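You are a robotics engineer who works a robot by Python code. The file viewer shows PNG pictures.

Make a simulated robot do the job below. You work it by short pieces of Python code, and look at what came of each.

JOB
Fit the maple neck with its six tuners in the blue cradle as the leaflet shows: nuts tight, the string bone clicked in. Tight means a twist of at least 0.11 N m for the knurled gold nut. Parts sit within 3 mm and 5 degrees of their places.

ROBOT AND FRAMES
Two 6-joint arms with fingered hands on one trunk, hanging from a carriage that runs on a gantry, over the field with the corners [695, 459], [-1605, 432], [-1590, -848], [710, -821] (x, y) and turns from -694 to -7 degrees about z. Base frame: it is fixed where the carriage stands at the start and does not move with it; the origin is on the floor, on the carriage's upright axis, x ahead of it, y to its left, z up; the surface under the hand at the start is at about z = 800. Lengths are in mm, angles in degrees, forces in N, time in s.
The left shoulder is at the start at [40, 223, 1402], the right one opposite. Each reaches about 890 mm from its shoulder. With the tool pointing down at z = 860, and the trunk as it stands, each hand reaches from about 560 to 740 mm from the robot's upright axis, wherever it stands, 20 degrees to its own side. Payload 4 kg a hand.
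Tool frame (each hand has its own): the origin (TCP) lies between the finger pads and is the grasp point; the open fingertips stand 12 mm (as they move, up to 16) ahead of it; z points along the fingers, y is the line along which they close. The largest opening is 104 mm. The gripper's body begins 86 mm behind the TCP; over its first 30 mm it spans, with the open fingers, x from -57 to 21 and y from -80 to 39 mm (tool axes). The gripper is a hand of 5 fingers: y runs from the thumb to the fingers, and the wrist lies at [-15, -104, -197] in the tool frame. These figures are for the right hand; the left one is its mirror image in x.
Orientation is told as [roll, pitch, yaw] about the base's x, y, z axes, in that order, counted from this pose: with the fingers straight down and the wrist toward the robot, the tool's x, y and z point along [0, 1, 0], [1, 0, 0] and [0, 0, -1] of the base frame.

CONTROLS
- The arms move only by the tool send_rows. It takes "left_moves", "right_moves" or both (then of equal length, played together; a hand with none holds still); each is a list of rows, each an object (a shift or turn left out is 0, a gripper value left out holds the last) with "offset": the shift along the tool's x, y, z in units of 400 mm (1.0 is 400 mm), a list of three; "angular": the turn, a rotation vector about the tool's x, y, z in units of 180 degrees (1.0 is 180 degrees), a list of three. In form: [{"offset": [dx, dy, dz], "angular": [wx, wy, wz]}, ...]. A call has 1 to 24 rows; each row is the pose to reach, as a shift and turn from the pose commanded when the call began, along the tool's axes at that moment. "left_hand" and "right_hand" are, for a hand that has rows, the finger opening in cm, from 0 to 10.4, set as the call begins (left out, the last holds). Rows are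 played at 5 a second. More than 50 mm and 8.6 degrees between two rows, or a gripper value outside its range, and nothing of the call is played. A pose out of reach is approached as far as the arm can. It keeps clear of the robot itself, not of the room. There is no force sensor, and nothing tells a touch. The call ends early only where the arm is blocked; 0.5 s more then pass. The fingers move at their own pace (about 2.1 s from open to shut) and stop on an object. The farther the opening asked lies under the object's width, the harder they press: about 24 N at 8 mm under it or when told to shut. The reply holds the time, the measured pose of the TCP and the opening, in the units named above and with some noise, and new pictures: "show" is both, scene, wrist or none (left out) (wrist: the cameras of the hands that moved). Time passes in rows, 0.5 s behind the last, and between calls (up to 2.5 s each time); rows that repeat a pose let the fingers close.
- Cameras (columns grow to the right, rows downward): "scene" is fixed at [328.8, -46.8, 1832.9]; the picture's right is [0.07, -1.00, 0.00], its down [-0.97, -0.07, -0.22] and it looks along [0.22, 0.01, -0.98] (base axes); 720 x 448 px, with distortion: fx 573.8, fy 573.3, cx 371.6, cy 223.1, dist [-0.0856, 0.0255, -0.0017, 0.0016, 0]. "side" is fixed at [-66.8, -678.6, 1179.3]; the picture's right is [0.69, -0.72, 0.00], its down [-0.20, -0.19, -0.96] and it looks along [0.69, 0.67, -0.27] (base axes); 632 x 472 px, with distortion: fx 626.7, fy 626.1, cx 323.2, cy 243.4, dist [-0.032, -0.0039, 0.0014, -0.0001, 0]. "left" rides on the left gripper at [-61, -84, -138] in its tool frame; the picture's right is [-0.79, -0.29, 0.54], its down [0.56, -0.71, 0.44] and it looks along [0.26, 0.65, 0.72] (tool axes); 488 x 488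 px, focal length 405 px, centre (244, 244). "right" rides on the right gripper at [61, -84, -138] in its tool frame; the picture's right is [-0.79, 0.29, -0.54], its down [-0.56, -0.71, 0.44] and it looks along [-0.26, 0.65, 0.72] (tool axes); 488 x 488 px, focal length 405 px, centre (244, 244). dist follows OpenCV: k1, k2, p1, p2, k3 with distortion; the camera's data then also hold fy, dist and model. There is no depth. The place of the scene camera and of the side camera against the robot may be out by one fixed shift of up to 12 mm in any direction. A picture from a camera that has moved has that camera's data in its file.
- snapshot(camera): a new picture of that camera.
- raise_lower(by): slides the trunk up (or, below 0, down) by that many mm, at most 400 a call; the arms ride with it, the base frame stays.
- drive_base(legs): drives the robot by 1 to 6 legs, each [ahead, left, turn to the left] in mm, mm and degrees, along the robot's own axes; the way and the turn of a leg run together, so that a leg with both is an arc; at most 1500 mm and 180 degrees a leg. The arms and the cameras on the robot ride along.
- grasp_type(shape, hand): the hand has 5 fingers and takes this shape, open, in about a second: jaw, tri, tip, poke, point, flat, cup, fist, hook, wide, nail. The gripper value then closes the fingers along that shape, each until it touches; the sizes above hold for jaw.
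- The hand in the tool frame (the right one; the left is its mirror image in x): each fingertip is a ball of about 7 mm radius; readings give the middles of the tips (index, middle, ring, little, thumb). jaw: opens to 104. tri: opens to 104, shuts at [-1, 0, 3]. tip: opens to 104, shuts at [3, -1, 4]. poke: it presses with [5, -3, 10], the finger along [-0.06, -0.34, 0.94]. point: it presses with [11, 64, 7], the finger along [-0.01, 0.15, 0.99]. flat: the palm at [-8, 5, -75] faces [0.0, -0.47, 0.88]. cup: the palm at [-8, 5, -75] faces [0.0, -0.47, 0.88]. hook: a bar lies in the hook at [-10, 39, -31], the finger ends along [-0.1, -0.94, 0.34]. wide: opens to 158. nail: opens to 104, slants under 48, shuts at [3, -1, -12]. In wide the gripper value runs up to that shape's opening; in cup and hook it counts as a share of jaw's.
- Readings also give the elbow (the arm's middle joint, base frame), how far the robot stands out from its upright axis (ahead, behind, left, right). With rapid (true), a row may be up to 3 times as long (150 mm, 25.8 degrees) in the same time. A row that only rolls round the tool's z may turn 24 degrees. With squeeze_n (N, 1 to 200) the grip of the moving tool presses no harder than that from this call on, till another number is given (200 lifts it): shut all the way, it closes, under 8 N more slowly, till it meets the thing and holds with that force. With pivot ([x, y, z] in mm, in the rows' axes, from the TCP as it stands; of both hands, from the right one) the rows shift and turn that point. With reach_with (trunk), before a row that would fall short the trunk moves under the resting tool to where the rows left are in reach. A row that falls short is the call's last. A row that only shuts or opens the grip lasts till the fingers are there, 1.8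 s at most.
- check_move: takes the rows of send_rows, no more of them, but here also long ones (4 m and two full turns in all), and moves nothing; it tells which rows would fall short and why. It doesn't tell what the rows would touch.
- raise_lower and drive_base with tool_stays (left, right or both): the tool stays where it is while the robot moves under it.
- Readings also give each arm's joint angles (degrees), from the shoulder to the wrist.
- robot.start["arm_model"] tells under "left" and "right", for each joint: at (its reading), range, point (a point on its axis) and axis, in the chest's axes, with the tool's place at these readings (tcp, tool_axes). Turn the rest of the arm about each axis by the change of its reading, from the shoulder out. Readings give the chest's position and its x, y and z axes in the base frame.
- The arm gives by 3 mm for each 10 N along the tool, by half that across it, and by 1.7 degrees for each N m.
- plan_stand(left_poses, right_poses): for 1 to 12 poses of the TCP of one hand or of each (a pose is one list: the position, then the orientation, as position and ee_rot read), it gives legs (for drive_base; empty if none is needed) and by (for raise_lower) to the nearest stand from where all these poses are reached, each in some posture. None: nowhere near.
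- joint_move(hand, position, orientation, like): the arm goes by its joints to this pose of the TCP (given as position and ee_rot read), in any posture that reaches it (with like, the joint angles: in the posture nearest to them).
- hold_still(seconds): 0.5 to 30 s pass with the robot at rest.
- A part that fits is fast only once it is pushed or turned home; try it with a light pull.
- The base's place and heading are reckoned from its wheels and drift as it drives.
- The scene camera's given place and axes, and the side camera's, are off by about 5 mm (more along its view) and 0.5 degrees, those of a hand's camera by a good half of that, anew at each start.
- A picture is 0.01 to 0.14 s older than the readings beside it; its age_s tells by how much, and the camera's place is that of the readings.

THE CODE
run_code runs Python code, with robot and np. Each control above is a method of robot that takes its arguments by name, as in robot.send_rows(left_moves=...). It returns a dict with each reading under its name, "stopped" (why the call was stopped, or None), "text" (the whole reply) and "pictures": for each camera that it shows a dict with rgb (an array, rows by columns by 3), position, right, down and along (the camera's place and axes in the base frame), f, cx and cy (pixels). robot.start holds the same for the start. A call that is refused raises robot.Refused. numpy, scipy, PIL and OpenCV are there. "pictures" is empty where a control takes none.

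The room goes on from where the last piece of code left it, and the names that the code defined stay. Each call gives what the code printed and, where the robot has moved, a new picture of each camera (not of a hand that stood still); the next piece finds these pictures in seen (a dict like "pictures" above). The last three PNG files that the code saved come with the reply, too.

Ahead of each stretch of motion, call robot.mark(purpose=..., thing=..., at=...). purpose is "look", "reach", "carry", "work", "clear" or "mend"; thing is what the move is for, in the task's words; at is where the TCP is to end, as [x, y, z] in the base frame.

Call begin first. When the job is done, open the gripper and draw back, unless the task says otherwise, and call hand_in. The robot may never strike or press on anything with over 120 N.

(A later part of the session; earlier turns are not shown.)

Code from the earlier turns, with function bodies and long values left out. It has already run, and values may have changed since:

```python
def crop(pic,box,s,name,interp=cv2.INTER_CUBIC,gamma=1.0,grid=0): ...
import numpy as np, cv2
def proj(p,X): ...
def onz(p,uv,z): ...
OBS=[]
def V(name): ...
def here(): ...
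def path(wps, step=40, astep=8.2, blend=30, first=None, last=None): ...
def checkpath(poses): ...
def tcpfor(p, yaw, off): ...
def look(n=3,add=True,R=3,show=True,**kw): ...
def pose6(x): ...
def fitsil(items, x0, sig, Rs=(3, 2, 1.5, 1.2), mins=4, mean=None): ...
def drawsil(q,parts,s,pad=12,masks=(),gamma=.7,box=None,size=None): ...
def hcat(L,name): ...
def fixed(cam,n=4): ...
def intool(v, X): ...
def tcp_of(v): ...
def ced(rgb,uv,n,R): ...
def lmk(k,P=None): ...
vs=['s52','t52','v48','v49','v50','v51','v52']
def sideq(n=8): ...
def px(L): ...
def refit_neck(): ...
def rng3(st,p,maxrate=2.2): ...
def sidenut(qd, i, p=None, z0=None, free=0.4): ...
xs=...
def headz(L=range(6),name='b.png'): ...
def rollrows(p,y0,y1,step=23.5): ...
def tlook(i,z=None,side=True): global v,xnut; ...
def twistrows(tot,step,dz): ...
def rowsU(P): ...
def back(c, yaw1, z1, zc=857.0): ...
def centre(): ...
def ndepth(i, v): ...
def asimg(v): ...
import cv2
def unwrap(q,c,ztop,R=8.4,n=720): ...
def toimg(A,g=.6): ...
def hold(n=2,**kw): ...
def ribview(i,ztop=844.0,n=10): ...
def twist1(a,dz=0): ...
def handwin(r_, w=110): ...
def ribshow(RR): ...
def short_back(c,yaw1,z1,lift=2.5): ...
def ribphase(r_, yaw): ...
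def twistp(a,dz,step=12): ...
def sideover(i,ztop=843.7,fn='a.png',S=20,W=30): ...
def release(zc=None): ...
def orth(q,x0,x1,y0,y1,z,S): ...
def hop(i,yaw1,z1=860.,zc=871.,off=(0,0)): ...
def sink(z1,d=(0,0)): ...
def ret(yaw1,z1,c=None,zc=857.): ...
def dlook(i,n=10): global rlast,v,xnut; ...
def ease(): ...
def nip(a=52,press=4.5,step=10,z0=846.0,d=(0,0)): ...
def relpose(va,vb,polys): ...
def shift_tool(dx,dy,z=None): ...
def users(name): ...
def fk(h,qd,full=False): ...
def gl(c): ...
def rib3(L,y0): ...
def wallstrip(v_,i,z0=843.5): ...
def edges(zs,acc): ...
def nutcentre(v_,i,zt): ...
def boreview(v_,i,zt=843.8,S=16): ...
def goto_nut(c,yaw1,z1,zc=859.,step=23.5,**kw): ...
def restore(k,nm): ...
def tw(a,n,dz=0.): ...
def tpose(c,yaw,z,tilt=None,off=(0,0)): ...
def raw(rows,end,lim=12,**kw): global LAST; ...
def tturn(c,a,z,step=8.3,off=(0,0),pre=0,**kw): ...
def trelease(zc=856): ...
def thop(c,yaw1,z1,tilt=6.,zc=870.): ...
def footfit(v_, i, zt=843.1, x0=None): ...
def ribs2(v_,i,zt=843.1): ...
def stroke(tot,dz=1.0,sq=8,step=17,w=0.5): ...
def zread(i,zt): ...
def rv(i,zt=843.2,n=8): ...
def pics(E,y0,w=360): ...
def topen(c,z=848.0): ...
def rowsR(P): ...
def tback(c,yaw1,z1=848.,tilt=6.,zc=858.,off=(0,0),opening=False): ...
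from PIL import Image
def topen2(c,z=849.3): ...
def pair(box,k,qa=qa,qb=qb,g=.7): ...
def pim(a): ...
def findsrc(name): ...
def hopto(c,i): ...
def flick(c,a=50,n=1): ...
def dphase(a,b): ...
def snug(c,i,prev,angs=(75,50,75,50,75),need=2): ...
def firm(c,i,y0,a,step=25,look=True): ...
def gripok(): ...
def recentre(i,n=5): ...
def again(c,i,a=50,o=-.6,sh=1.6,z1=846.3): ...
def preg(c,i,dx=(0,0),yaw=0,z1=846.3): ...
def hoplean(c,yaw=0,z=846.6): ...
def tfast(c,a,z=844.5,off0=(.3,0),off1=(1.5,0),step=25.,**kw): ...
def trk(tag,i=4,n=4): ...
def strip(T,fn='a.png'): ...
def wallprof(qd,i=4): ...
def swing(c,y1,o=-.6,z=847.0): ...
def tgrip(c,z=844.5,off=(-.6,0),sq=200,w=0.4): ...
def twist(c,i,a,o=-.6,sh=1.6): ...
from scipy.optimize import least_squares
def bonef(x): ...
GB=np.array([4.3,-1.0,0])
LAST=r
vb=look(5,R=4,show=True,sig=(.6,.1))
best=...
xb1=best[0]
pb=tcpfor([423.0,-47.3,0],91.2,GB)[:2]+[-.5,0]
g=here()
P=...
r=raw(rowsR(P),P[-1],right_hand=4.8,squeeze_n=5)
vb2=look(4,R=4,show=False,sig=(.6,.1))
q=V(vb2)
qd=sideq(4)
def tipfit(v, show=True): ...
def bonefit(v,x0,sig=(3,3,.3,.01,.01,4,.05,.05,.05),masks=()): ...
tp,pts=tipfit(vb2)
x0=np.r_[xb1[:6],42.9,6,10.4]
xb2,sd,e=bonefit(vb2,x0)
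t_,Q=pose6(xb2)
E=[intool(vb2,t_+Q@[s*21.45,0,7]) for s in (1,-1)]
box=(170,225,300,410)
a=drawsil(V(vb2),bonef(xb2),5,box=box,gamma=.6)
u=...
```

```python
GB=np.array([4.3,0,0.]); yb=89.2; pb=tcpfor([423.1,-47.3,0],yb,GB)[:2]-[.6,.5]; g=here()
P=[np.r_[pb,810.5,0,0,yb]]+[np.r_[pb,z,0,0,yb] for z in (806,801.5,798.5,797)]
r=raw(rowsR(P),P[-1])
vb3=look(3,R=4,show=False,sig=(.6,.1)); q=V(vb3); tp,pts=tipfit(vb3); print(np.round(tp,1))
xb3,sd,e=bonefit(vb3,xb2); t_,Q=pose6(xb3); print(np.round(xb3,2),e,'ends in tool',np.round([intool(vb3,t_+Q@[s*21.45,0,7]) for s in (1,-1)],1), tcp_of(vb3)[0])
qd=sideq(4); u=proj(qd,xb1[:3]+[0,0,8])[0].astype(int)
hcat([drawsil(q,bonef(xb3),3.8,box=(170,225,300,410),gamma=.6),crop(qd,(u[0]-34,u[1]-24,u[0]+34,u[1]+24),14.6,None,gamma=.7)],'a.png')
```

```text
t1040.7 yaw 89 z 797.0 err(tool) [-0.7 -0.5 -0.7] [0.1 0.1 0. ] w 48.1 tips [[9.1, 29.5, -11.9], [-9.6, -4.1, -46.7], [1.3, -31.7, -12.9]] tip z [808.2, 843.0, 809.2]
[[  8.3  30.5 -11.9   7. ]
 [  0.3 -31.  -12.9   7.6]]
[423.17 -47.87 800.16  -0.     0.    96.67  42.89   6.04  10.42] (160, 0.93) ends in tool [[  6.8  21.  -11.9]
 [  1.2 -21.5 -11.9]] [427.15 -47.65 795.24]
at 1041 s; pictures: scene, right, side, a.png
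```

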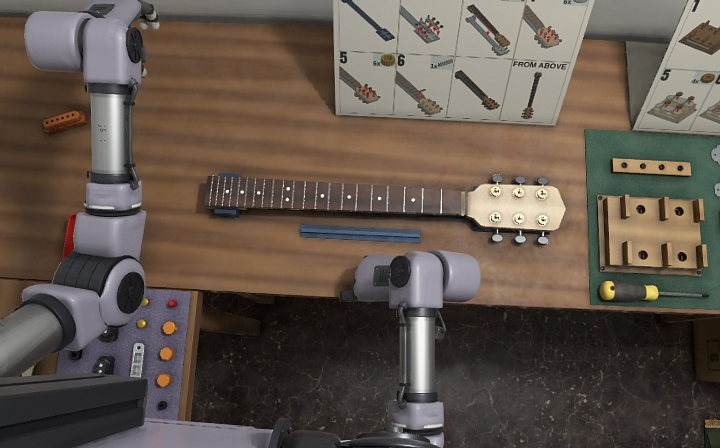

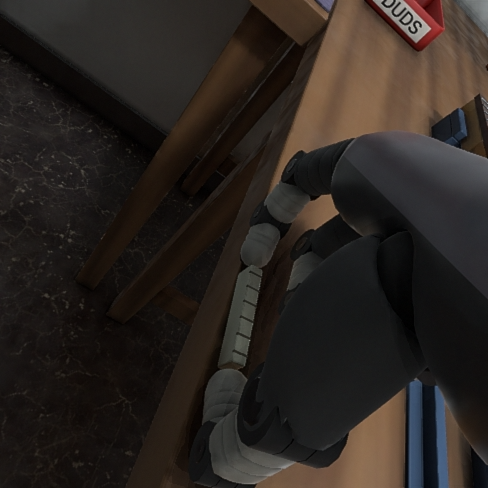

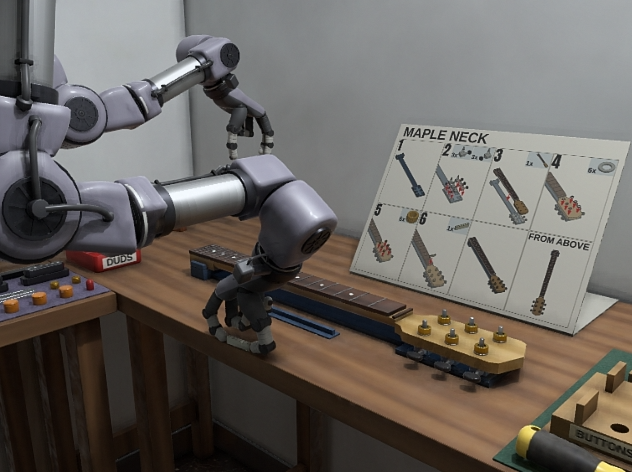

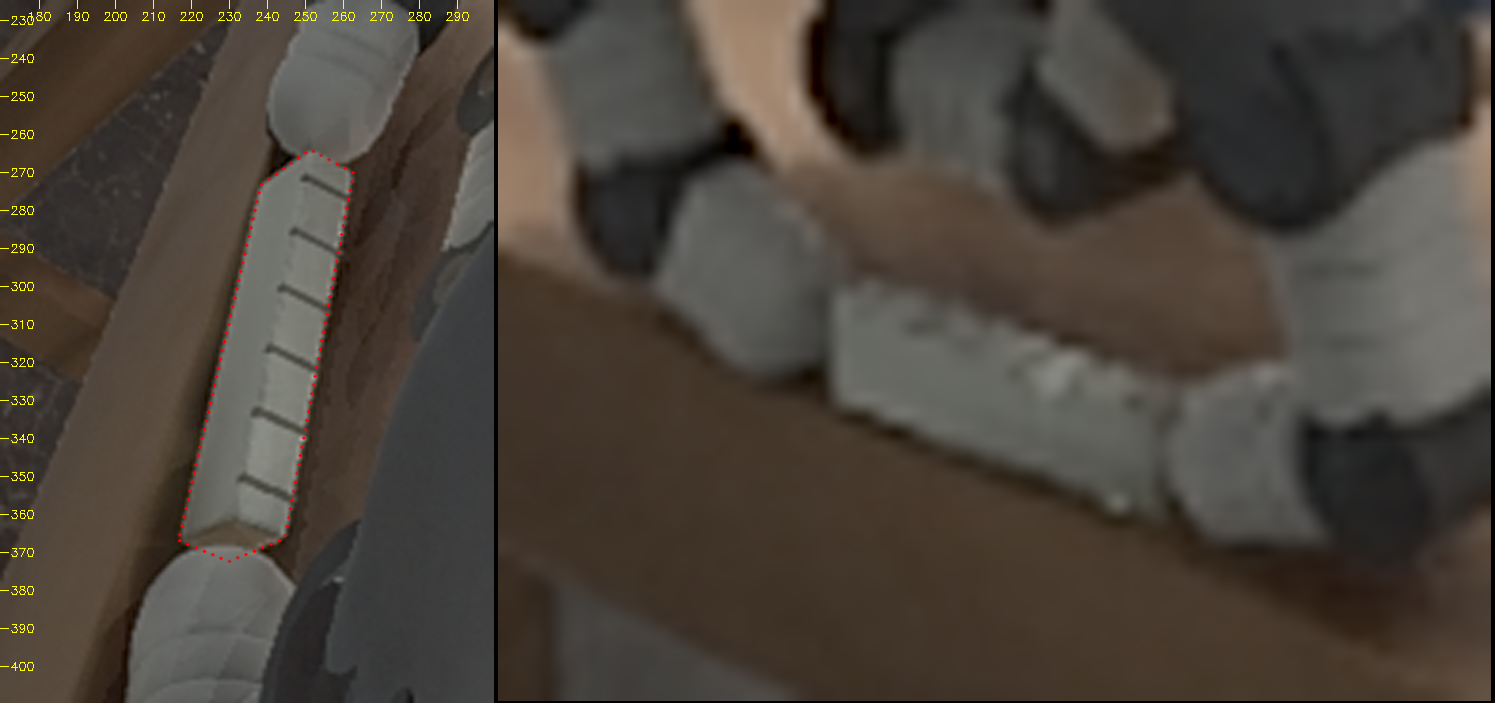

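```python
r=hold(1,right_hand=0,squeeze_n=5)
def inhand(v,x0,sig=(3,3,1.5,3,3,3,.03,.03,.03)):
    x,sd,e=bonefit(v,x0,sig); t_,Q=pose6(x); t,R=tcp_of(v); c=intool(v,t_); ax=R.T@Q
    print(v,'bone',np.round(x[:6],2),np.round(sd[:6],1),e,'| foot in tool',np.round(c,1),'axis',np.round(np.degrees(np.arctan2(ax[0,0],ax[1,0])),1),'pitch',np.round(np.degrees(np.arcsin(ax[2,0])),1),'roll',np.round(np.degrees(np.arcsin(ax[2,1])),1),'tcp',np.round(t,1))
    return x,c,ax
vb4=look(3,R=4,show=False,sig=(.6,.1)); q=V(vb4); xb4,cB,aB=inhand(vb4,xb3,(2,2,.3,3,3,3,.03,.03,.03)); tp,_=tipfit(vb4); print(np.round(tp,1))
qd=sideq(4)
hcat([drawsil(q,bonef(xb4),3.8,box=(170,225,300,410),gamma=.6),crop(qd,(u[0]-34,u[1]-24,u[0]+34,u[1]+24),14.6,None,gamma=.7)],'a.png')
```

```text
t1041.8 yaw 89 z 797.0 err(tool) [-0.9 -0.5 -0.5] [0.  0.1 0. ] w 38.6 tips [[8.3, 25.2, -12.0], [-10.0, -3.8, -51.1], [1.1, -27.7, -12.4]] tip z [808.5, 847.6, 808.9]
v262 bone [423.23 -48.37 800.15   0.25   0.54  97.34] [0.1 0.4 0.3 1.6 0.6 0.8] (139, 0.94) | foot in tool [ 4.1 -0.7 -4.7] axis 8.3 pitch -0.3 roll -0.4 tcp [427.3 -47.7 795.5]
[[  8.   25.8 -12.    7. ]
 [ -0.1 -27.1 -12.4   8. ]]
at 1042 s; pictures: scene, right, side, a.png
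```

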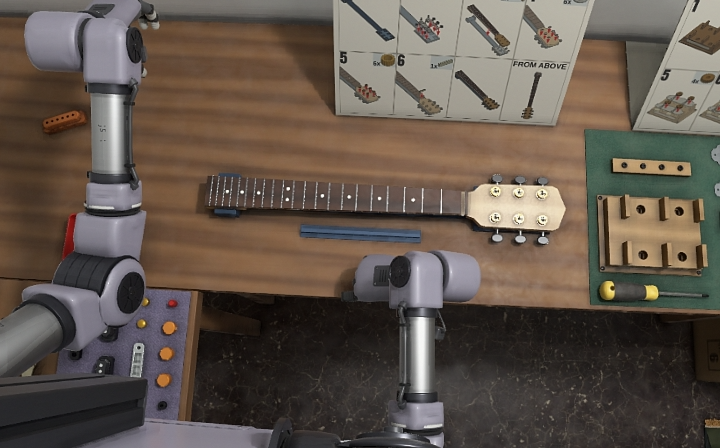

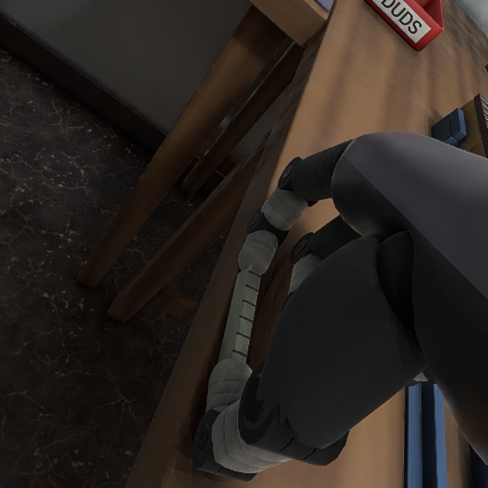

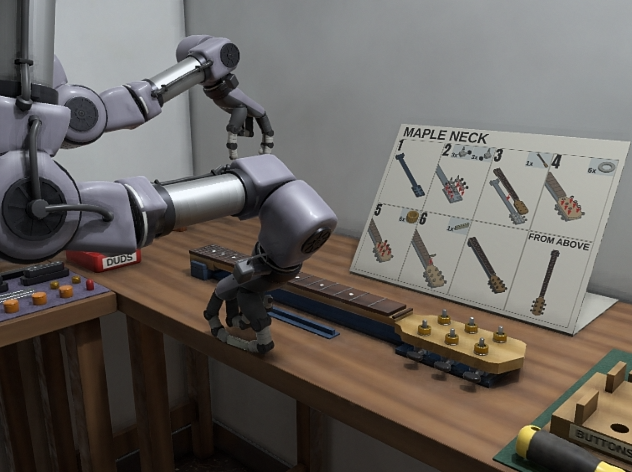

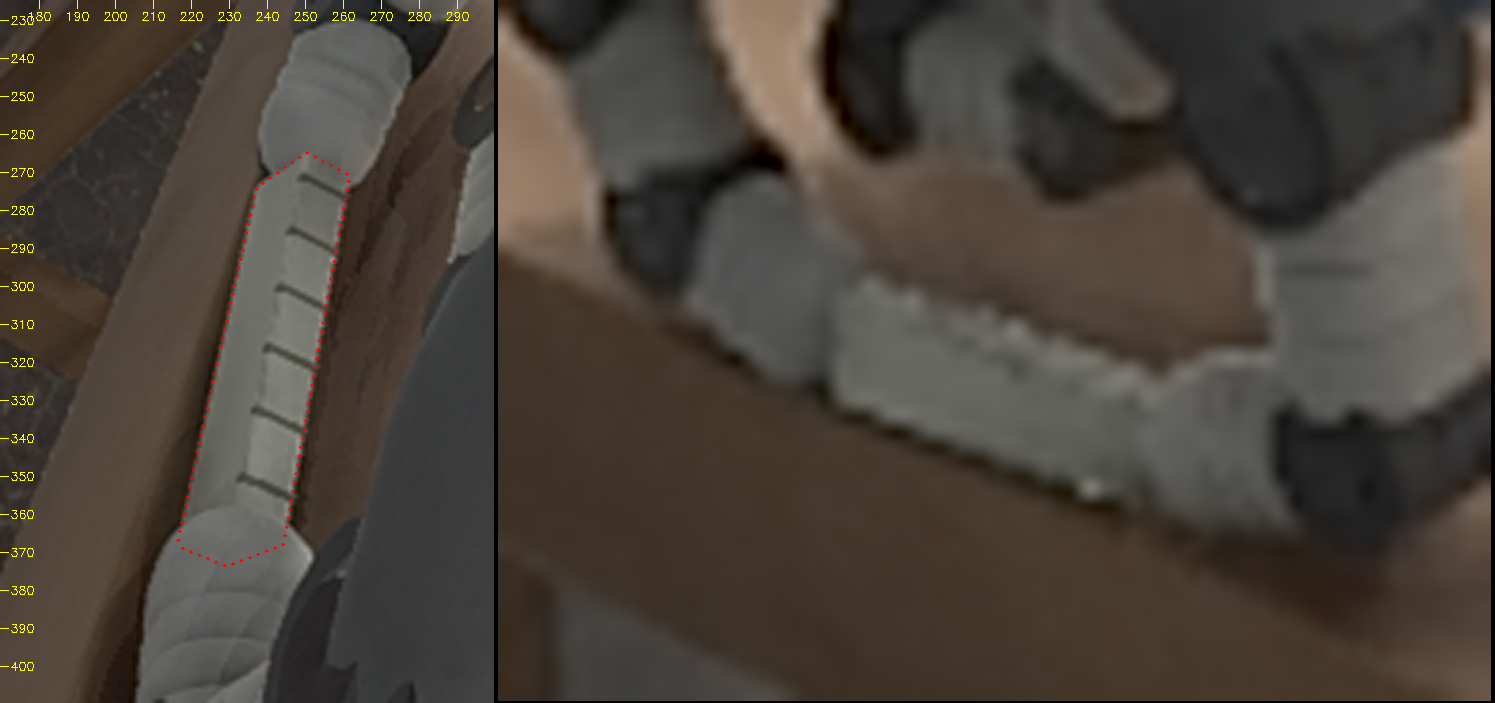

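```python
SL=np.array([594.2,-191.9,839.8]); ys=0.7-8.3; GBh=np.array([4.1,-0.7,0]); ps=tcpfor([SL[0],SL[1],0],ys,GBh)[:2]
robot.mark(purpose='carry',thing='string bone',at=[float(ps[0]),float(ps[1]),835.5])
g=here()
W=[np.r_[g[:2]+[2,0],814,0,0,g[5]],[455,-66,846,0,0,72],[520,-125,868,0,0,36],np.r_[ps+[-12,8],864,0,0,2],np.r_[ps,848.5,0,0,ys]]
P=path(W,blend=18,first=7,last=6); print(checkpath(P)); print(np.round(P,0).astype(int).tolist())
raw(rowsR(P),P[-1])
vb5=look(4,R=4,show=True,sig=(.6,.1)); q=V(vb5); qd=sideq(4); u=proj(qd,SL+[0,0,8])[0].astype(int)
hcat([crop(q,(150,225,300,410),3.8,None,gamma=.7),crop(qd,(u[0]-34,u[1]-26,u[0]+34,u[1]+22),14.6,None,gamma=.7)],'a.png')
```

```text
(True, np.float64(23.7))
[[428, -48, 804, 0, 0, 89], [431, -50, 815, 0, 0, 87], [442, -57, 831, 0, 0, 80], [455, -67, 844, 0, 0, 72], [470, -79, 851, 0, 0, 64], [484, -93, 856, 0, 0, 56], [499, -106, 861, 0, 0, 48], [514, -120, 866, 0, 0, 39], [529, -134, 867, 0, 0, 31], [544, -149, 866, 0, 0, 23], [559, -164, 866, 0, 0, 15], [574, -179, 864, 0, 0, 7], [585, -190, 859, 0, 0, -1], [591, -194, 853, 0, 0, -5], [594, -196, 848, 0, 0, -8]]
t1045.3 yaw -8 z 848.5 err(tool) [-0.6  0.7 -0.1] [-0.1  0.2 -0.2] w 38.4 tips [[7.9, 26.1, -11.8], [-9.8, -2.8, -57.3], [0.6, -27.5, -12.8]] tip z [860.2, 905.7, 861.2]
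v263 q5[ 4.  -0.7]
at 1045 s; pictures: scene, right, side, a.png
```

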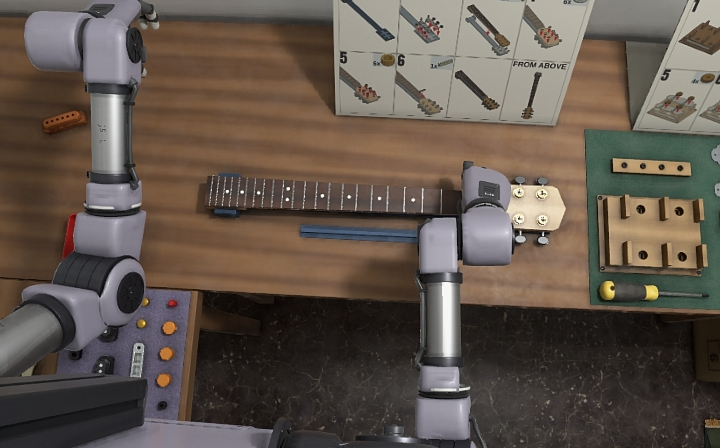

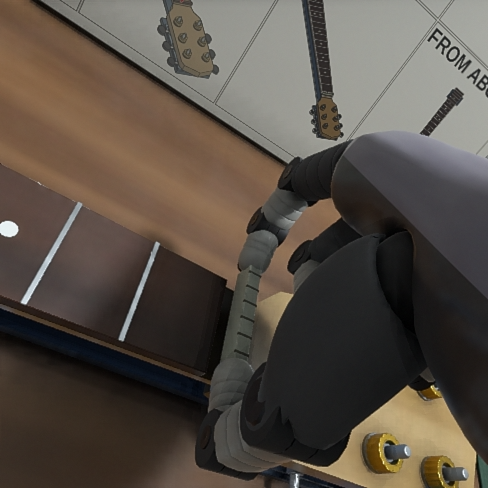

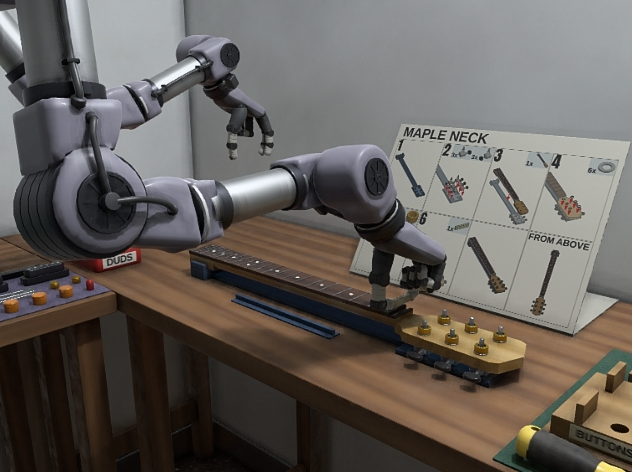

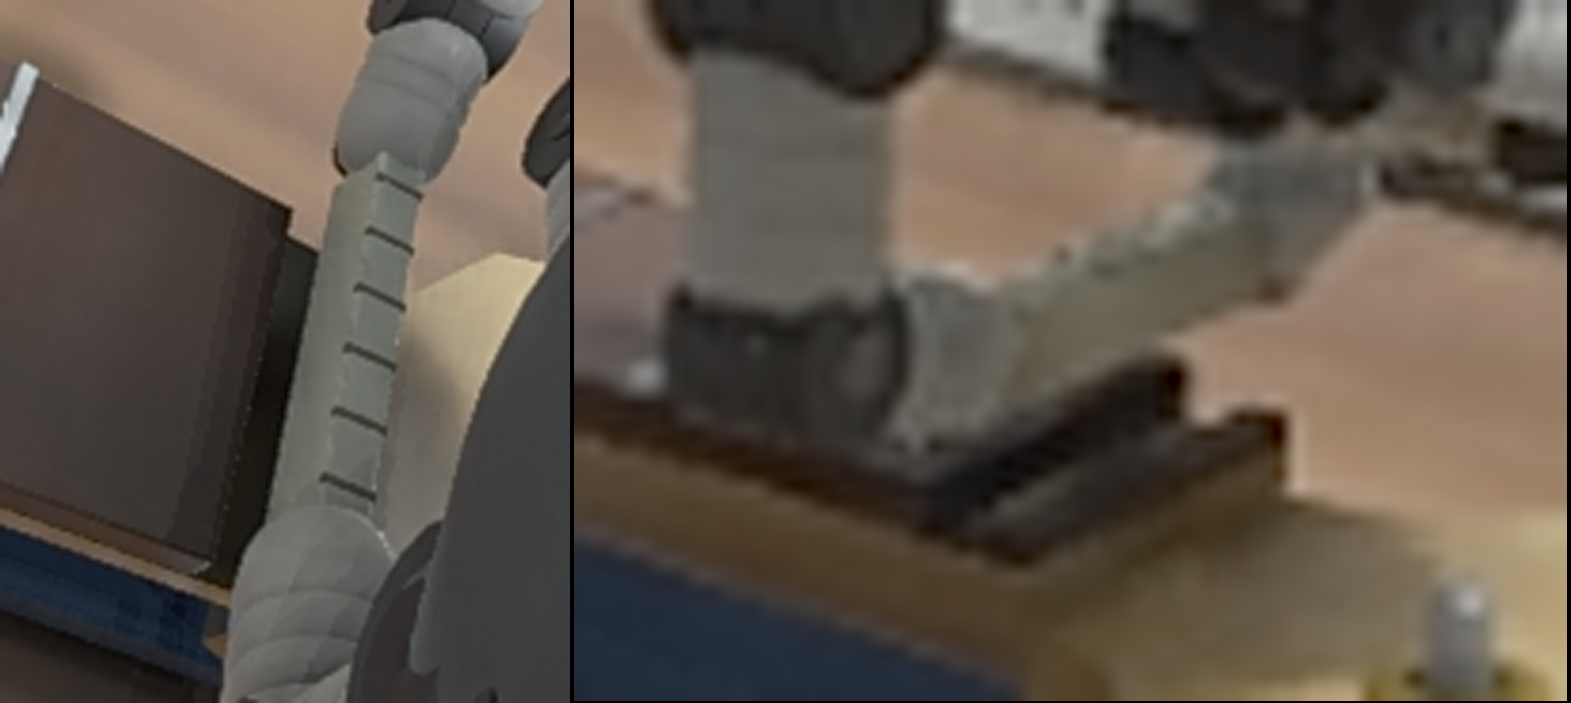

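```python
OBS[:]=[o for o in OBS if o[0]!=vb5]
def edgefit(v,A,B,z,R=2.5):
    # refine a straight edge given by two pixels; returns two points on the plane z
    q=V(v); rgb=np.asarray(q['rgb'],np.float32); A=np.array(A,float); B=np.array(B,float); s=np.linspace(.08,.92,24)[:,None]; uv=A+(B-A)*s; d=(B-A)/np.linalg.norm(B-A); n=np.tile([-d[1],d[0]],(len(uv),1))
    off,st_=ced(rgb,uv,n,R); ok=st_>2; k=least_squares(lambda k:(k[0]+k[1]*s[:,0]-off)[ok],[0,0],loss='cauchy',f_scale=.3).x
    return [onz(q,P_+o*n[0],z).ravel() for P_,o in ((A,k[0]),(B,k[0]+k[1]))]
q=V(vb5); px=lambda p:(np.array(p)+.5)/3.8-.5+[150,225]
Fn,Ff=edgefit(vb5,px((211,565)),px((291,210)),844.8,1.5); print('end edge',np.round(Fn,2),np.round(Ff,2),np.linalg.norm(Ff-Fn),np.degrees(np.arctan2(*(Ff-Fn)[1::-1])))
print('far side',np.round(edgefit(vb5,px((40,78)),px((291,210)),844.8),1),'near side',np.round(edgefit(vb5,px((0,478)),px((211,565)),844.8,1.5),1))
print('dot',onz(q,np.array([8.5,229.]),845.2).ravel(),lmk('e8'))
t,R=tcp_of(vb5); x0=np.r_[t+R@cB,0,0,np.degrees(np.arctan2(*(R@aB[:,0])[1::-1])),42.9,6,10.4]
xb5,c5_,a5_=inhand(vb5,x0,(1,1,.5,2,2,2,.03,.03,.03)); print(here(),LAST['right_position'])
a=drawsil(q,bonef(xb5),5,box=(150,240,290,400),gamma=.5)
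for X in np.linspace(Fn,Ff,20):
    u=(proj(q,X)[0]-[150,240]+.5)*5-.5; cv2.circle(a,(int(u[0]),int(u[1])),2,(0,255,0),-1)
Image.fromarray(a).save('a.png')
```

```text
end edge [ 573.3  -189.52  844.8 ] [ 616.56 -188.64  844.8 ] 43.2689941548614 1.1650702972230962
far side [[ 616.9 -154.7  844.8]
 [ 616.9 -188.4  844.8]] near side [[ 573.4 -165.2  844.8]
 [ 573.2 -189.2  844.8]]
dot [ 594.   -103.62  845.2 ] [ 593.98 -101.52  845.21]
v263 bone [ 595.08 -192.64  852.79   -0.32    0.91    0.99] [0.4 0.2 0.4 0.6 1.4 0.7] (143, 0.83) | foot in tool [ 3.7 -0.6 -4.7] axis 8.8 pitch 0.8 roll 0.3 tcp [ 595.2 -196.3  848.1]
[ 594.35 -196.06  848.5     0.      0.     -7.6 ] [596.0, -196.5, 848.4]
at 1045 s; pictures: a.png
```

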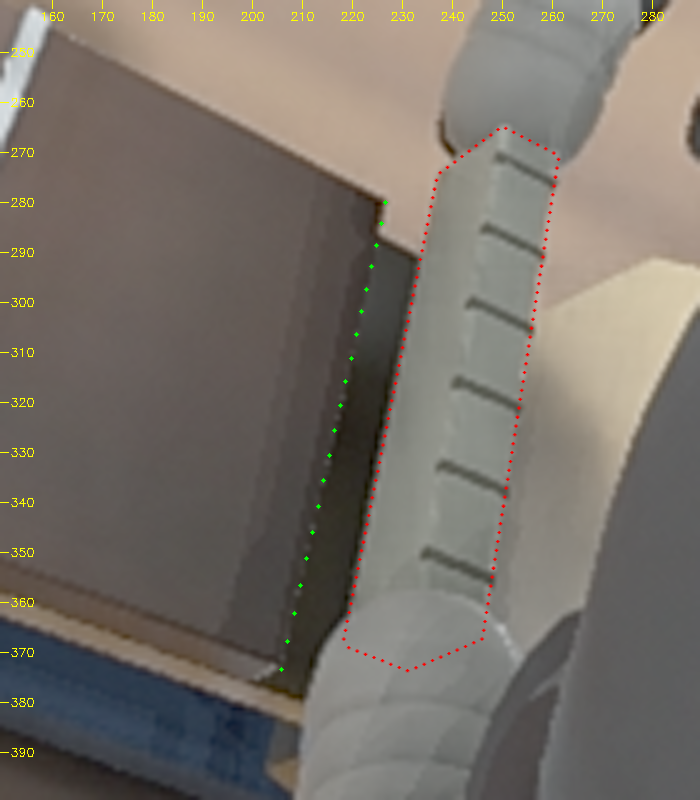

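```python
g=here(); p=g[:2]+[-.5,-.1]
P=[np.r_[p,z,0,0,ys+.2] for z in (845,841.8,839.8,839.2)]; raw(rowsR(P),P[-1])
def slotlook(n=4):
    global vs,xs
    vs=look(n,R=4,show=False,sig=(.6,.1)); OBS[:]=[o for o in OBS if o[0]!=vs]; q=V(vs); t,R=tcp_of(vs)
    sf=edgefit(vs,proj(q,np.array([616.8,-156,844.8]))[0],proj(q,np.array([616.8,-184,844.8]))[0],844.8,4); sn=edgefit(vs,proj(q,np.array([573.3,-156,844.8]))[0],proj(q,np.array([573.3,-184,844.8]))[0],844.8,2.5)
    fr=edgefit(vs,proj(q,np.array([574,-153,845.5]))[0],proj(q,np.array([616,-152.5,845.5]))[0],845.5,4)
    print('sides',np.round(sf,1).tolist(),np.round(sn,1).tolist(),'fret',np.round(fr,1).tolist())
    x0=np.r_[t+R@cB,0,0,np.degrees(np.arctan2(*(R@aB[:,0])[1::-1])),42.9,6,10.4]; print('bone if unshifted',np.round(x0[:6],1))
    qd=sideq(6); u=proj(qd,SL+[0,0,4])[0].astype(int)
    hcat([crop(q,(165,240,295,400),4.4,None,gamma=.55),crop(qd,(u[0]-30,u[1]-24,u[0]+30,u[1]+20),16,None,gamma=.6)],'a.png'); return x0
print('fret before',np.round(edgefit(vb5,proj(q,np.array([574,-153,845.5]))[0],proj(q,np.array([616,-152.5,845.5]))[0],845.5,4),1).tolist())
x0=slotlook()
```

```text
t1046.5 yaw -7 z 839.2 err(tool) [ 0.8  1.2 -0.2] [-0.2  0.2 -0.3] w 37.0 tips [[8.4, 24.9, -11.5], [-9.8, -2.8, -57.3], [0.5, -25.0, -14.0]] tip z [850.5, 896.3, 853.0]
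fret before [[574.0, -152.6, 845.5], [616.0, -152.2, 845.5]]
sides [[616.4, -156.0, 844.8], [616.3, -183.9, 844.8]] [[572.7, -156.0, 844.8], [572.7, -183.9, 844.8]] fret [[574.0, -152.4, 845.5], [615.9, -151.9, 845.5]]
bone if unshifted [ 595.2 -191.6  843.9    0.     0.     0.6]
at 1046 s; pictures: scene, right, side, a.png
```

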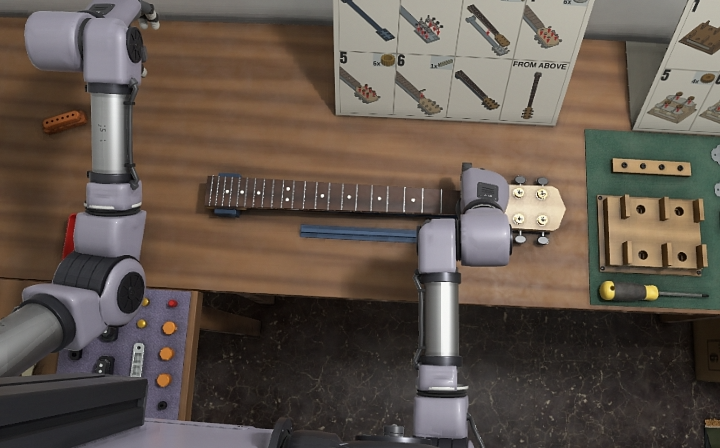

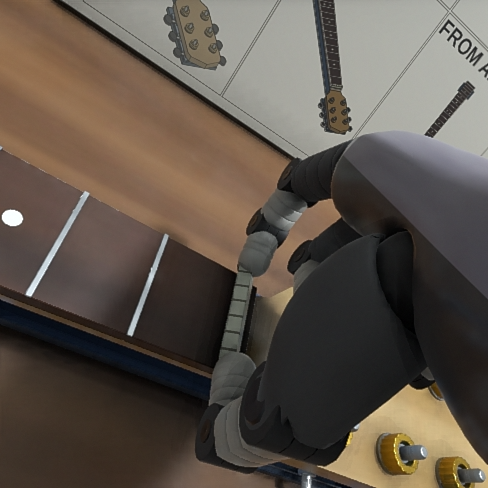

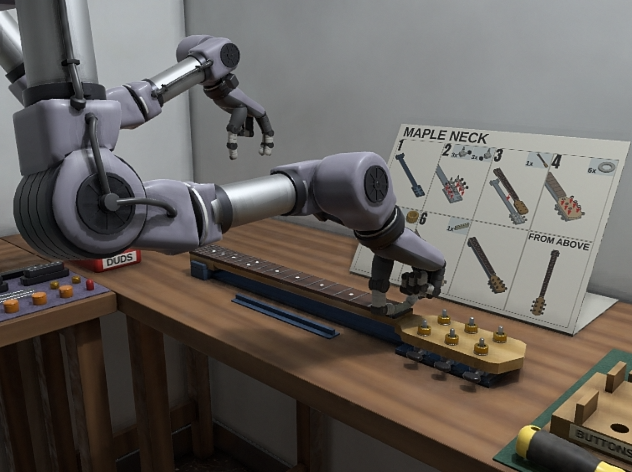

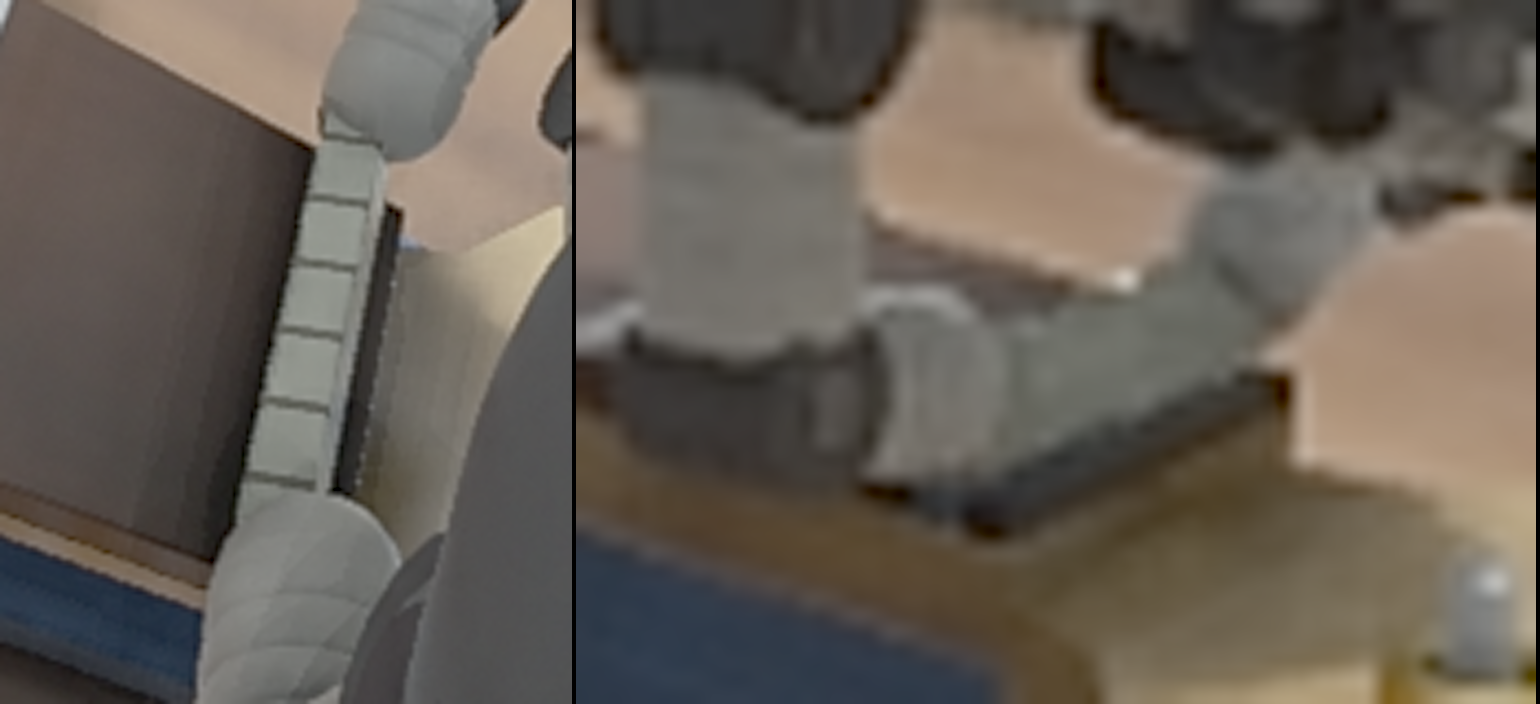

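```python
q=V(vs); t,R=tcp_of(vs)
# groove ends and corners picked in the enlarged picture
px=lambda p:(np.array(p,float)+.5)/4.4-.5+[165,240]
gl=[(325,135),(309,199),(294,261),(278,328),(262,401),(246,479)]; gr=[(378,143),(367,205),(356,267),(343,334),(329,406),(315,484)]
q0=V(vb3); t0_,Q0=pose6(xb3); px0=lambda p:(np.array(p,float)+.5)/3.8-.5+[170,225]
G0=[onz(q0,px0(p),xb3[2]+10.4).ravel() for p in ((301,177),(291,230),(279,287),(267,347),(254,410),(239,477))]; G1=[onz(q0,px0(p),xb3[2]+10.4).ravel() for p in ((349,197),(339,252),(328,310),(316,371),(304,433),(291,500))]
print(np.round([(g_-t0_)@Q0 for g_ in G0],1).tolist(),np.round([(g_-t0_)@Q0 for g_ in G1],1).tolist())
GX=np.array([17.5,10.5,3.5,-3.5,-10.5,-17.5])
def gres(x,q,gl,gr,px):
    t_,Q=pose6(x); L=np.c_[GX,np.full(6,3.),np.full(6,10.2)]; Rr=L*[1,-1,1]
    return np.r_[(proj(q,t_+L@Q.T)-[px(p) for p in gl]).ravel(),(proj(q,t_+Rr@Q.T)-[px(p) for p in gr]).ravel()]
s=least_squares(lambda x:gres(x,q,gl,gr,px),np.r_[595,-196,845,-35,0,.6]); print(np.round(s.x,1),np.round(np.abs(s.fun).max(),2))
xs,sd,e=fitsil([(q,bonef,())],np.r_[s.x,42.9,6,10.4],[1,1,1,4,2,1,.02,.02,.02]); print(np.round(xs,1),np.round(sd,1),e)
qd=sideq(8); u=proj(qd,SL+[0,0,4])[0].astype(int)
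hcat([drawsil(q,bonef(xs),4.4,box=(165,240,295,400),gamma=.5),drawsil(qd,bonef(xs),16,box=(u[0]-30,u[1]-24,u[0]+30,u[1]+20),gamma=.55)],'a.png')
t_,Q=pose6(xs)
for xx in (21.4,-21.4): print(np.round([t_+Q@[xx,yy,zz] for yy,zz in ((3,0),(-3,0),(3,10.2),(-3,10.2))],1).tolist())
tp,_=tipfit(vs); print([np.round(t+R@p[:3],1) for p in tp],np.round(tp,1), 'tips in bone frame',[np.round((t+R@p[:3]-t_)@Q,1) for p in tp])
```

```text
[[17.4, 3.3, 10.4], [10.5, 3.2, 10.4], [3.5, 3.2, 10.4], [-3.5, 3.1, 10.4], [-10.5, 3.1, 10.4], [-17.6, 3.2, 10.4]] [[18.0, -3.0, 10.4], [10.9, -3.1, 10.4], [3.6, -3.0, 10.4], [-3.6, -3.0, 10.4], [-10.5, -2.9, 10.4], [-17.6, -2.9, 10.4]]
[ 598.6 -196.1  841.4  -41.9   -2.     0.7] 0.89
[ 598.4 -195.3  840.8  -36.1   -2.     0.7   42.9    6.    10.4] [0.5 0.4 0.7 0.4 1.3 0.3 0.  0.  0. ] (121, 0.95)
[[619.8, -192.4, 839.6], [619.8, -197.3, 843.1], [619.5, -186.4, 847.8], [619.5, -191.2, 851.4]]
[[577.0, -193.3, 838.5], [577.0, -198.1, 842.0], [576.7, -187.3, 846.7], [576.7, -192.1, 850.2]]
[array([ 622.2, -191.6,  850.7]), array([ 570.9, -192. ,  853.2])] [[  7.7  26.  -11.5   7. ]
 [  0.4 -24.8 -14.    7.7]] tips in bone frame [array([24.1, -2.9,  9.4]), array([-27.1,  -4.6,  12.9])]
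at 1046 s; pictures: a.png
```

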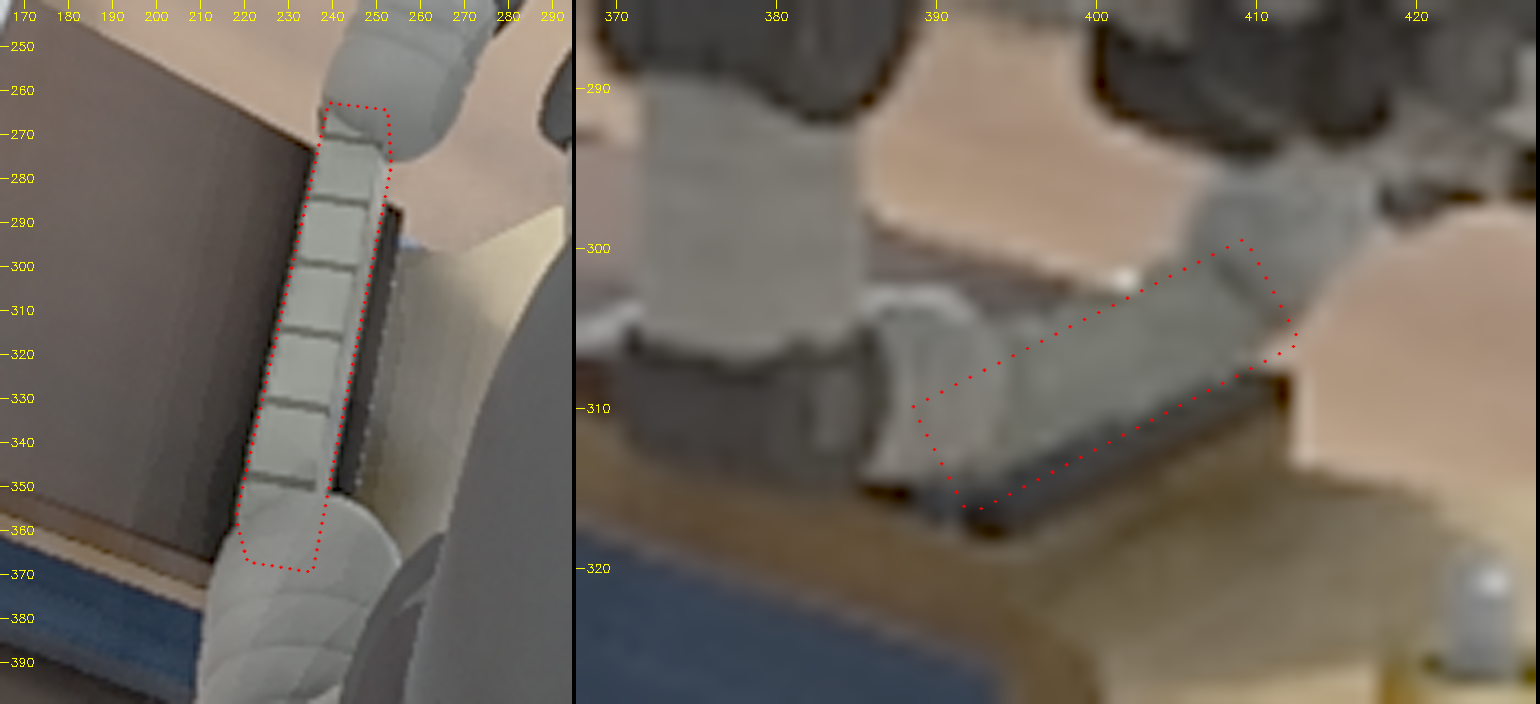

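```python
robot.mark(purpose='mend',thing='string bone',at=[593,-201,839])
def bfit(v,x0,qd=None):
    q=V(v); best=None; items=[(q,bonef,())]
    for dr in (-12,0,12):
        for dy in (-1.5,0,1.5):
            x,sd,e=fitsil(items,np.r_[np.array(x0[:6])+[0,dy,0,dr,0,0],42.9,6,10.4],[2,2,1.,15,3,2,.02,.02,.02],mean=np.r_[x0[:6],42.9,6,10.4])
            if best is None or e[1]*e[0]>best[2][1]*best[2][0]: best=(x,sd,e)
    x=best[0]; t_,Q=pose6(x); print('bone',np.round(x[:6],1),np.round(best[1][:6],1),best[2])
    for xx in (21.4,-21.4): print('  ',np.round([t_+Q@[xx,yy,zz] for yy,zz in ((3,0),(-3,0),(3,10.2),(-3,10.2))],1).tolist())
    return x
def bshow(v,x=None):
    q=V(v); qd=sideq(6); u=proj(qd,SL+[0,0,4])[0].astype(int); b1=(165,240,295,400); b2=(u[0]-30,u[1]-24,u[0]+30,u[1]+20)
    hcat([crop(q,b1,4.4,None,gamma=.55),crop(qd,b2,16,None,gamma=.6)],'a.png')
    if x is not None: hcat([drawsil(q,bonef(x),4.4,box=b1,gamma=.5),drawsil(qd,bonef(x),16,box=b2,gamma=.55)],'b.png')
def blook(n=4):
    v_=look(n,R=4,show=False,sig=(.6,.1)); OBS[:]=[o for o in OBS if o[0]!=v_]; print(v_,'tcp',np.round(tcp_of(v_)[0],1)); return v_
g=here(); P=[g+[0,-1.8,.2,0,0,0],g+[-.3,-3.8,.2,0,0,0]]; raw(rowsR(P),P[-1])
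vs2=blook(); xs2=bfit(vs2,[597.5,-194.5,842,-18,-1,.7]); bshow(vs2,xs2)
```

```text
t1047.3 yaw -7 z 839.4 err(tool) [-1.1 -0.  -1.5] [-0.1  0.2 -0.3] w 35.9 tips [[7.9, 23.7, -12.6], [-9.8, -2.8, -57.3], [1.4, -25.7, -12.9]] tip z [850.5, 895.2, 850.8]
v265 tcp [ 593.7 -199.6  839.5]
bone [ 599.  -193.8  842.4  -10.1   -1.2    0.2] [0.5 0.4 0.9 0.6 1.1 0.4] (127, 0.9)
   [[620.4, -190.7, 842.3], [620.4, -196.6, 843.3], [620.2, -188.9, 852.3], [620.2, -194.8, 853.4]]
   [[577.6, -190.9, 841.4], [577.6, -196.8, 842.5], [577.4, -189.1, 851.5], [577.4, -195.0, 852.5]]
at 1047 s; pictures: scene, right, side, a.png, b.png
```

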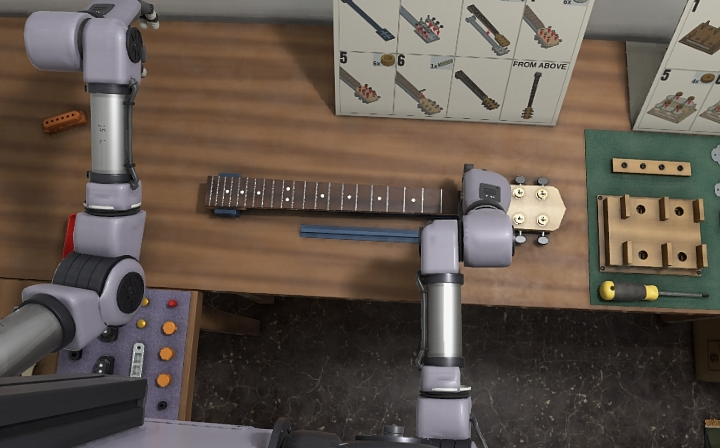

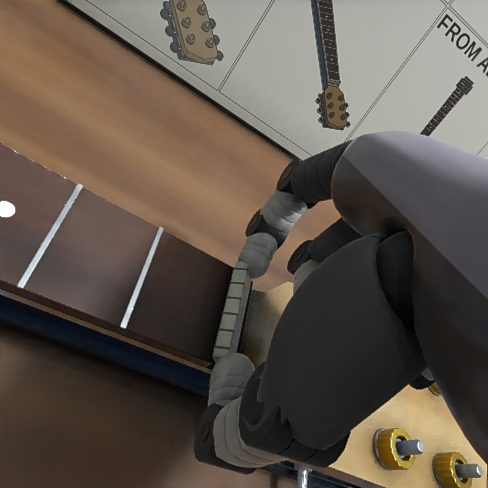

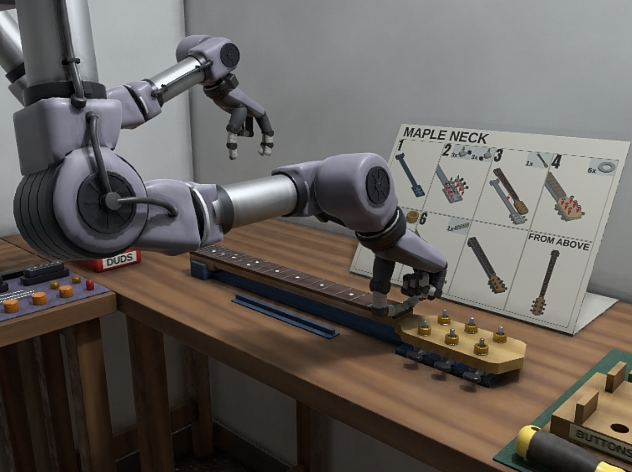

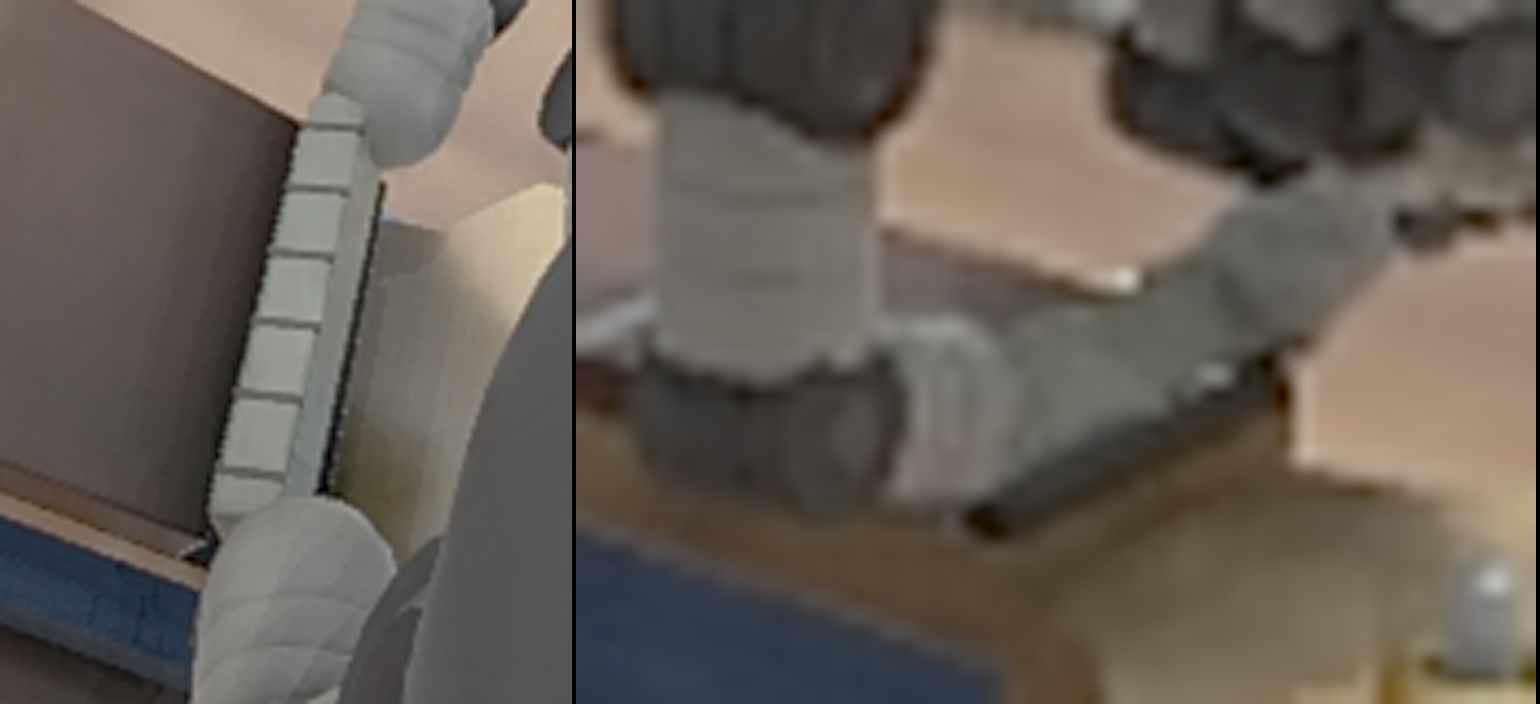

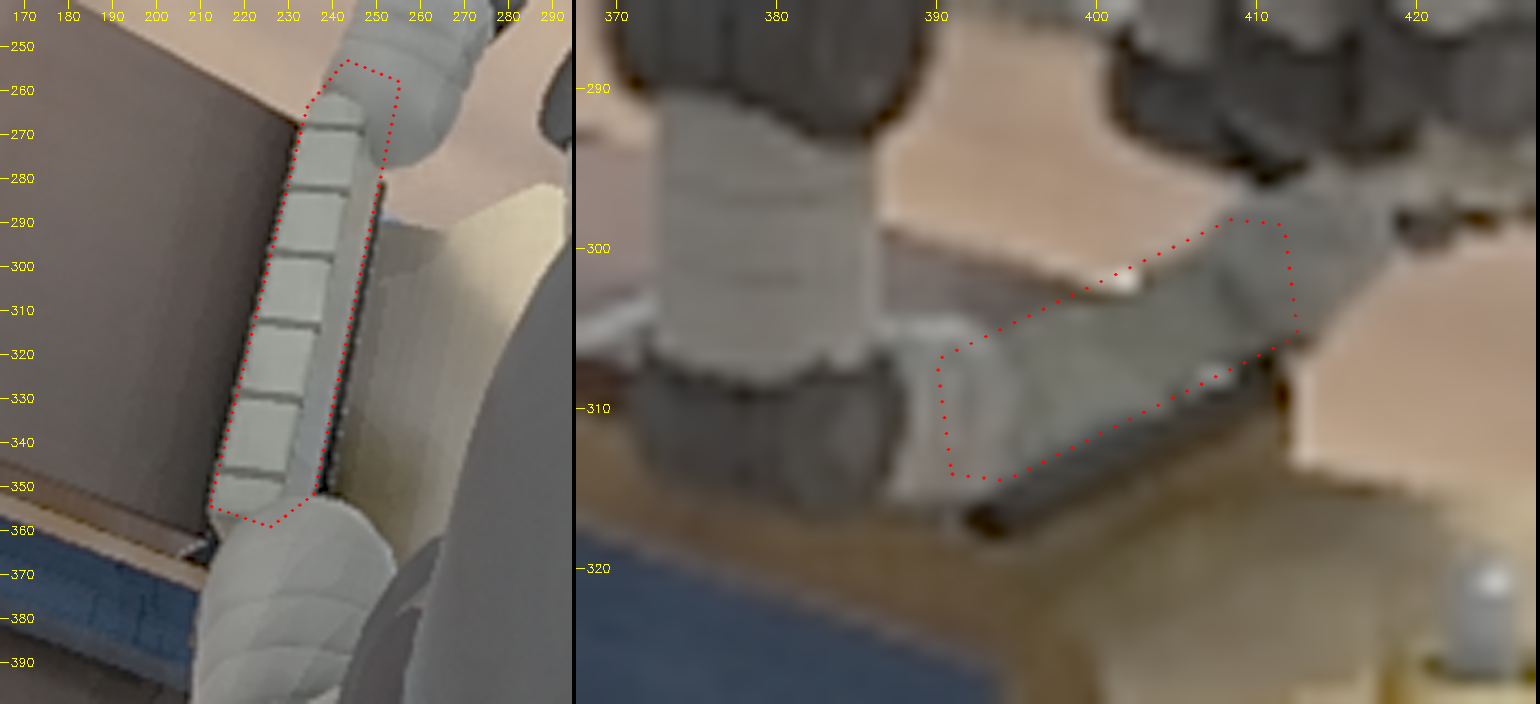

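```python
q=V(vs2); t,R=tcp_of(vs2); px=lambda p:(np.array(p,float)+.5)/4.4-.5+[165,240]
gl=[(300,124),(286,186),(270,252),(254,320),(237,394),(220,470)]; gr=[(362,128),(347,190),(333,257),(318,326),(302,398),(286,475)]
s=least_squares(lambda x:gres(x,q,gl,gr,px),np.r_[597,-196,845,-50,0,.6]); print(np.round(s.x,1),np.round(np.abs(s.fun).max(),2))
xs2,sd,e=fitsil([(q,bonef,())],np.r_[s.x[:3],-50,s.x[4:],42.9,6,10.4],[1,1,1,6,2,1,.02,.02,.02]); print(np.round(xs2,1),np.round(sd,1),e)
t_,Q=pose6(xs2)
for xx in (21.4,-21.4): print(np.round([t_+Q@[xx,yy,zz] for yy,zz in ((3,0),(-3,0),(3,10.2),(-3,10.2))],1).tolist())
tp,_=tipfit(vs2); print([np.round(t+R@p[:3],1) for p in tp],np.round(tp,1).tolist(), 'tips in bone frame',[np.round((t+R@p[:3]-t_)@Q,1) for p in tp])
print('lip outer edge',np.round(edgefit(vs2,px((333,490)),px((385,185)),842.2,1.2),1).tolist(),'FB near corner',onz(q,px((197,540)),844.8).ravel())
qd=sideq(12); u=proj(qd,SL+[0,0,4])[0].astype(int); b2=(u[0]-22,u[1]-18,u[0]+26,u[1]+16)
hcat([drawsil(q,bonef(xs2),5.5,box=(190,245,280,385),gamma=.5),drawsil(qd,bonef(xs2),22.6,box=b2,gamma=.55)],'a.png')
```

```text
[ 596.4 -197.3  842.9  -45.    -3.1    0.4] 0.29
[ 596.  -197.2  842.5  -43.1   -2.5   -0.    42.9    6.    10.4] [0.5 0.4 0.7 0.5 1.1 0.2 0.  0.  0. ] (132, 0.88)
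[[617.4, -194.7, 841.3], [617.3, -199.1, 845.4], [617.0, -187.7, 848.7], [616.9, -192.1, 852.8]]
[[574.7, -195.4, 839.6], [574.6, -199.8, 843.7], [574.3, -188.4, 847.0], [574.2, -192.8, 851.1]]
[array([ 618.7, -194.6,  852. ]), array([ 569.2, -196. ,  852.4])] [[8.2, 24.0, -12.6, 6.8], [0.2, -24.8, -12.9, 7.7]] tips in bone frame [array([23.1, -4.2,  7.8]), array([-26.4,  -6.3,   9.1])]
lip outer edge [[583.2, -201.9, 842.2], [616.5, -201.6, 842.2]] FB near corner [ 572.94 -189.1   844.8 ]
at 1047 s; pictures: a.png
```

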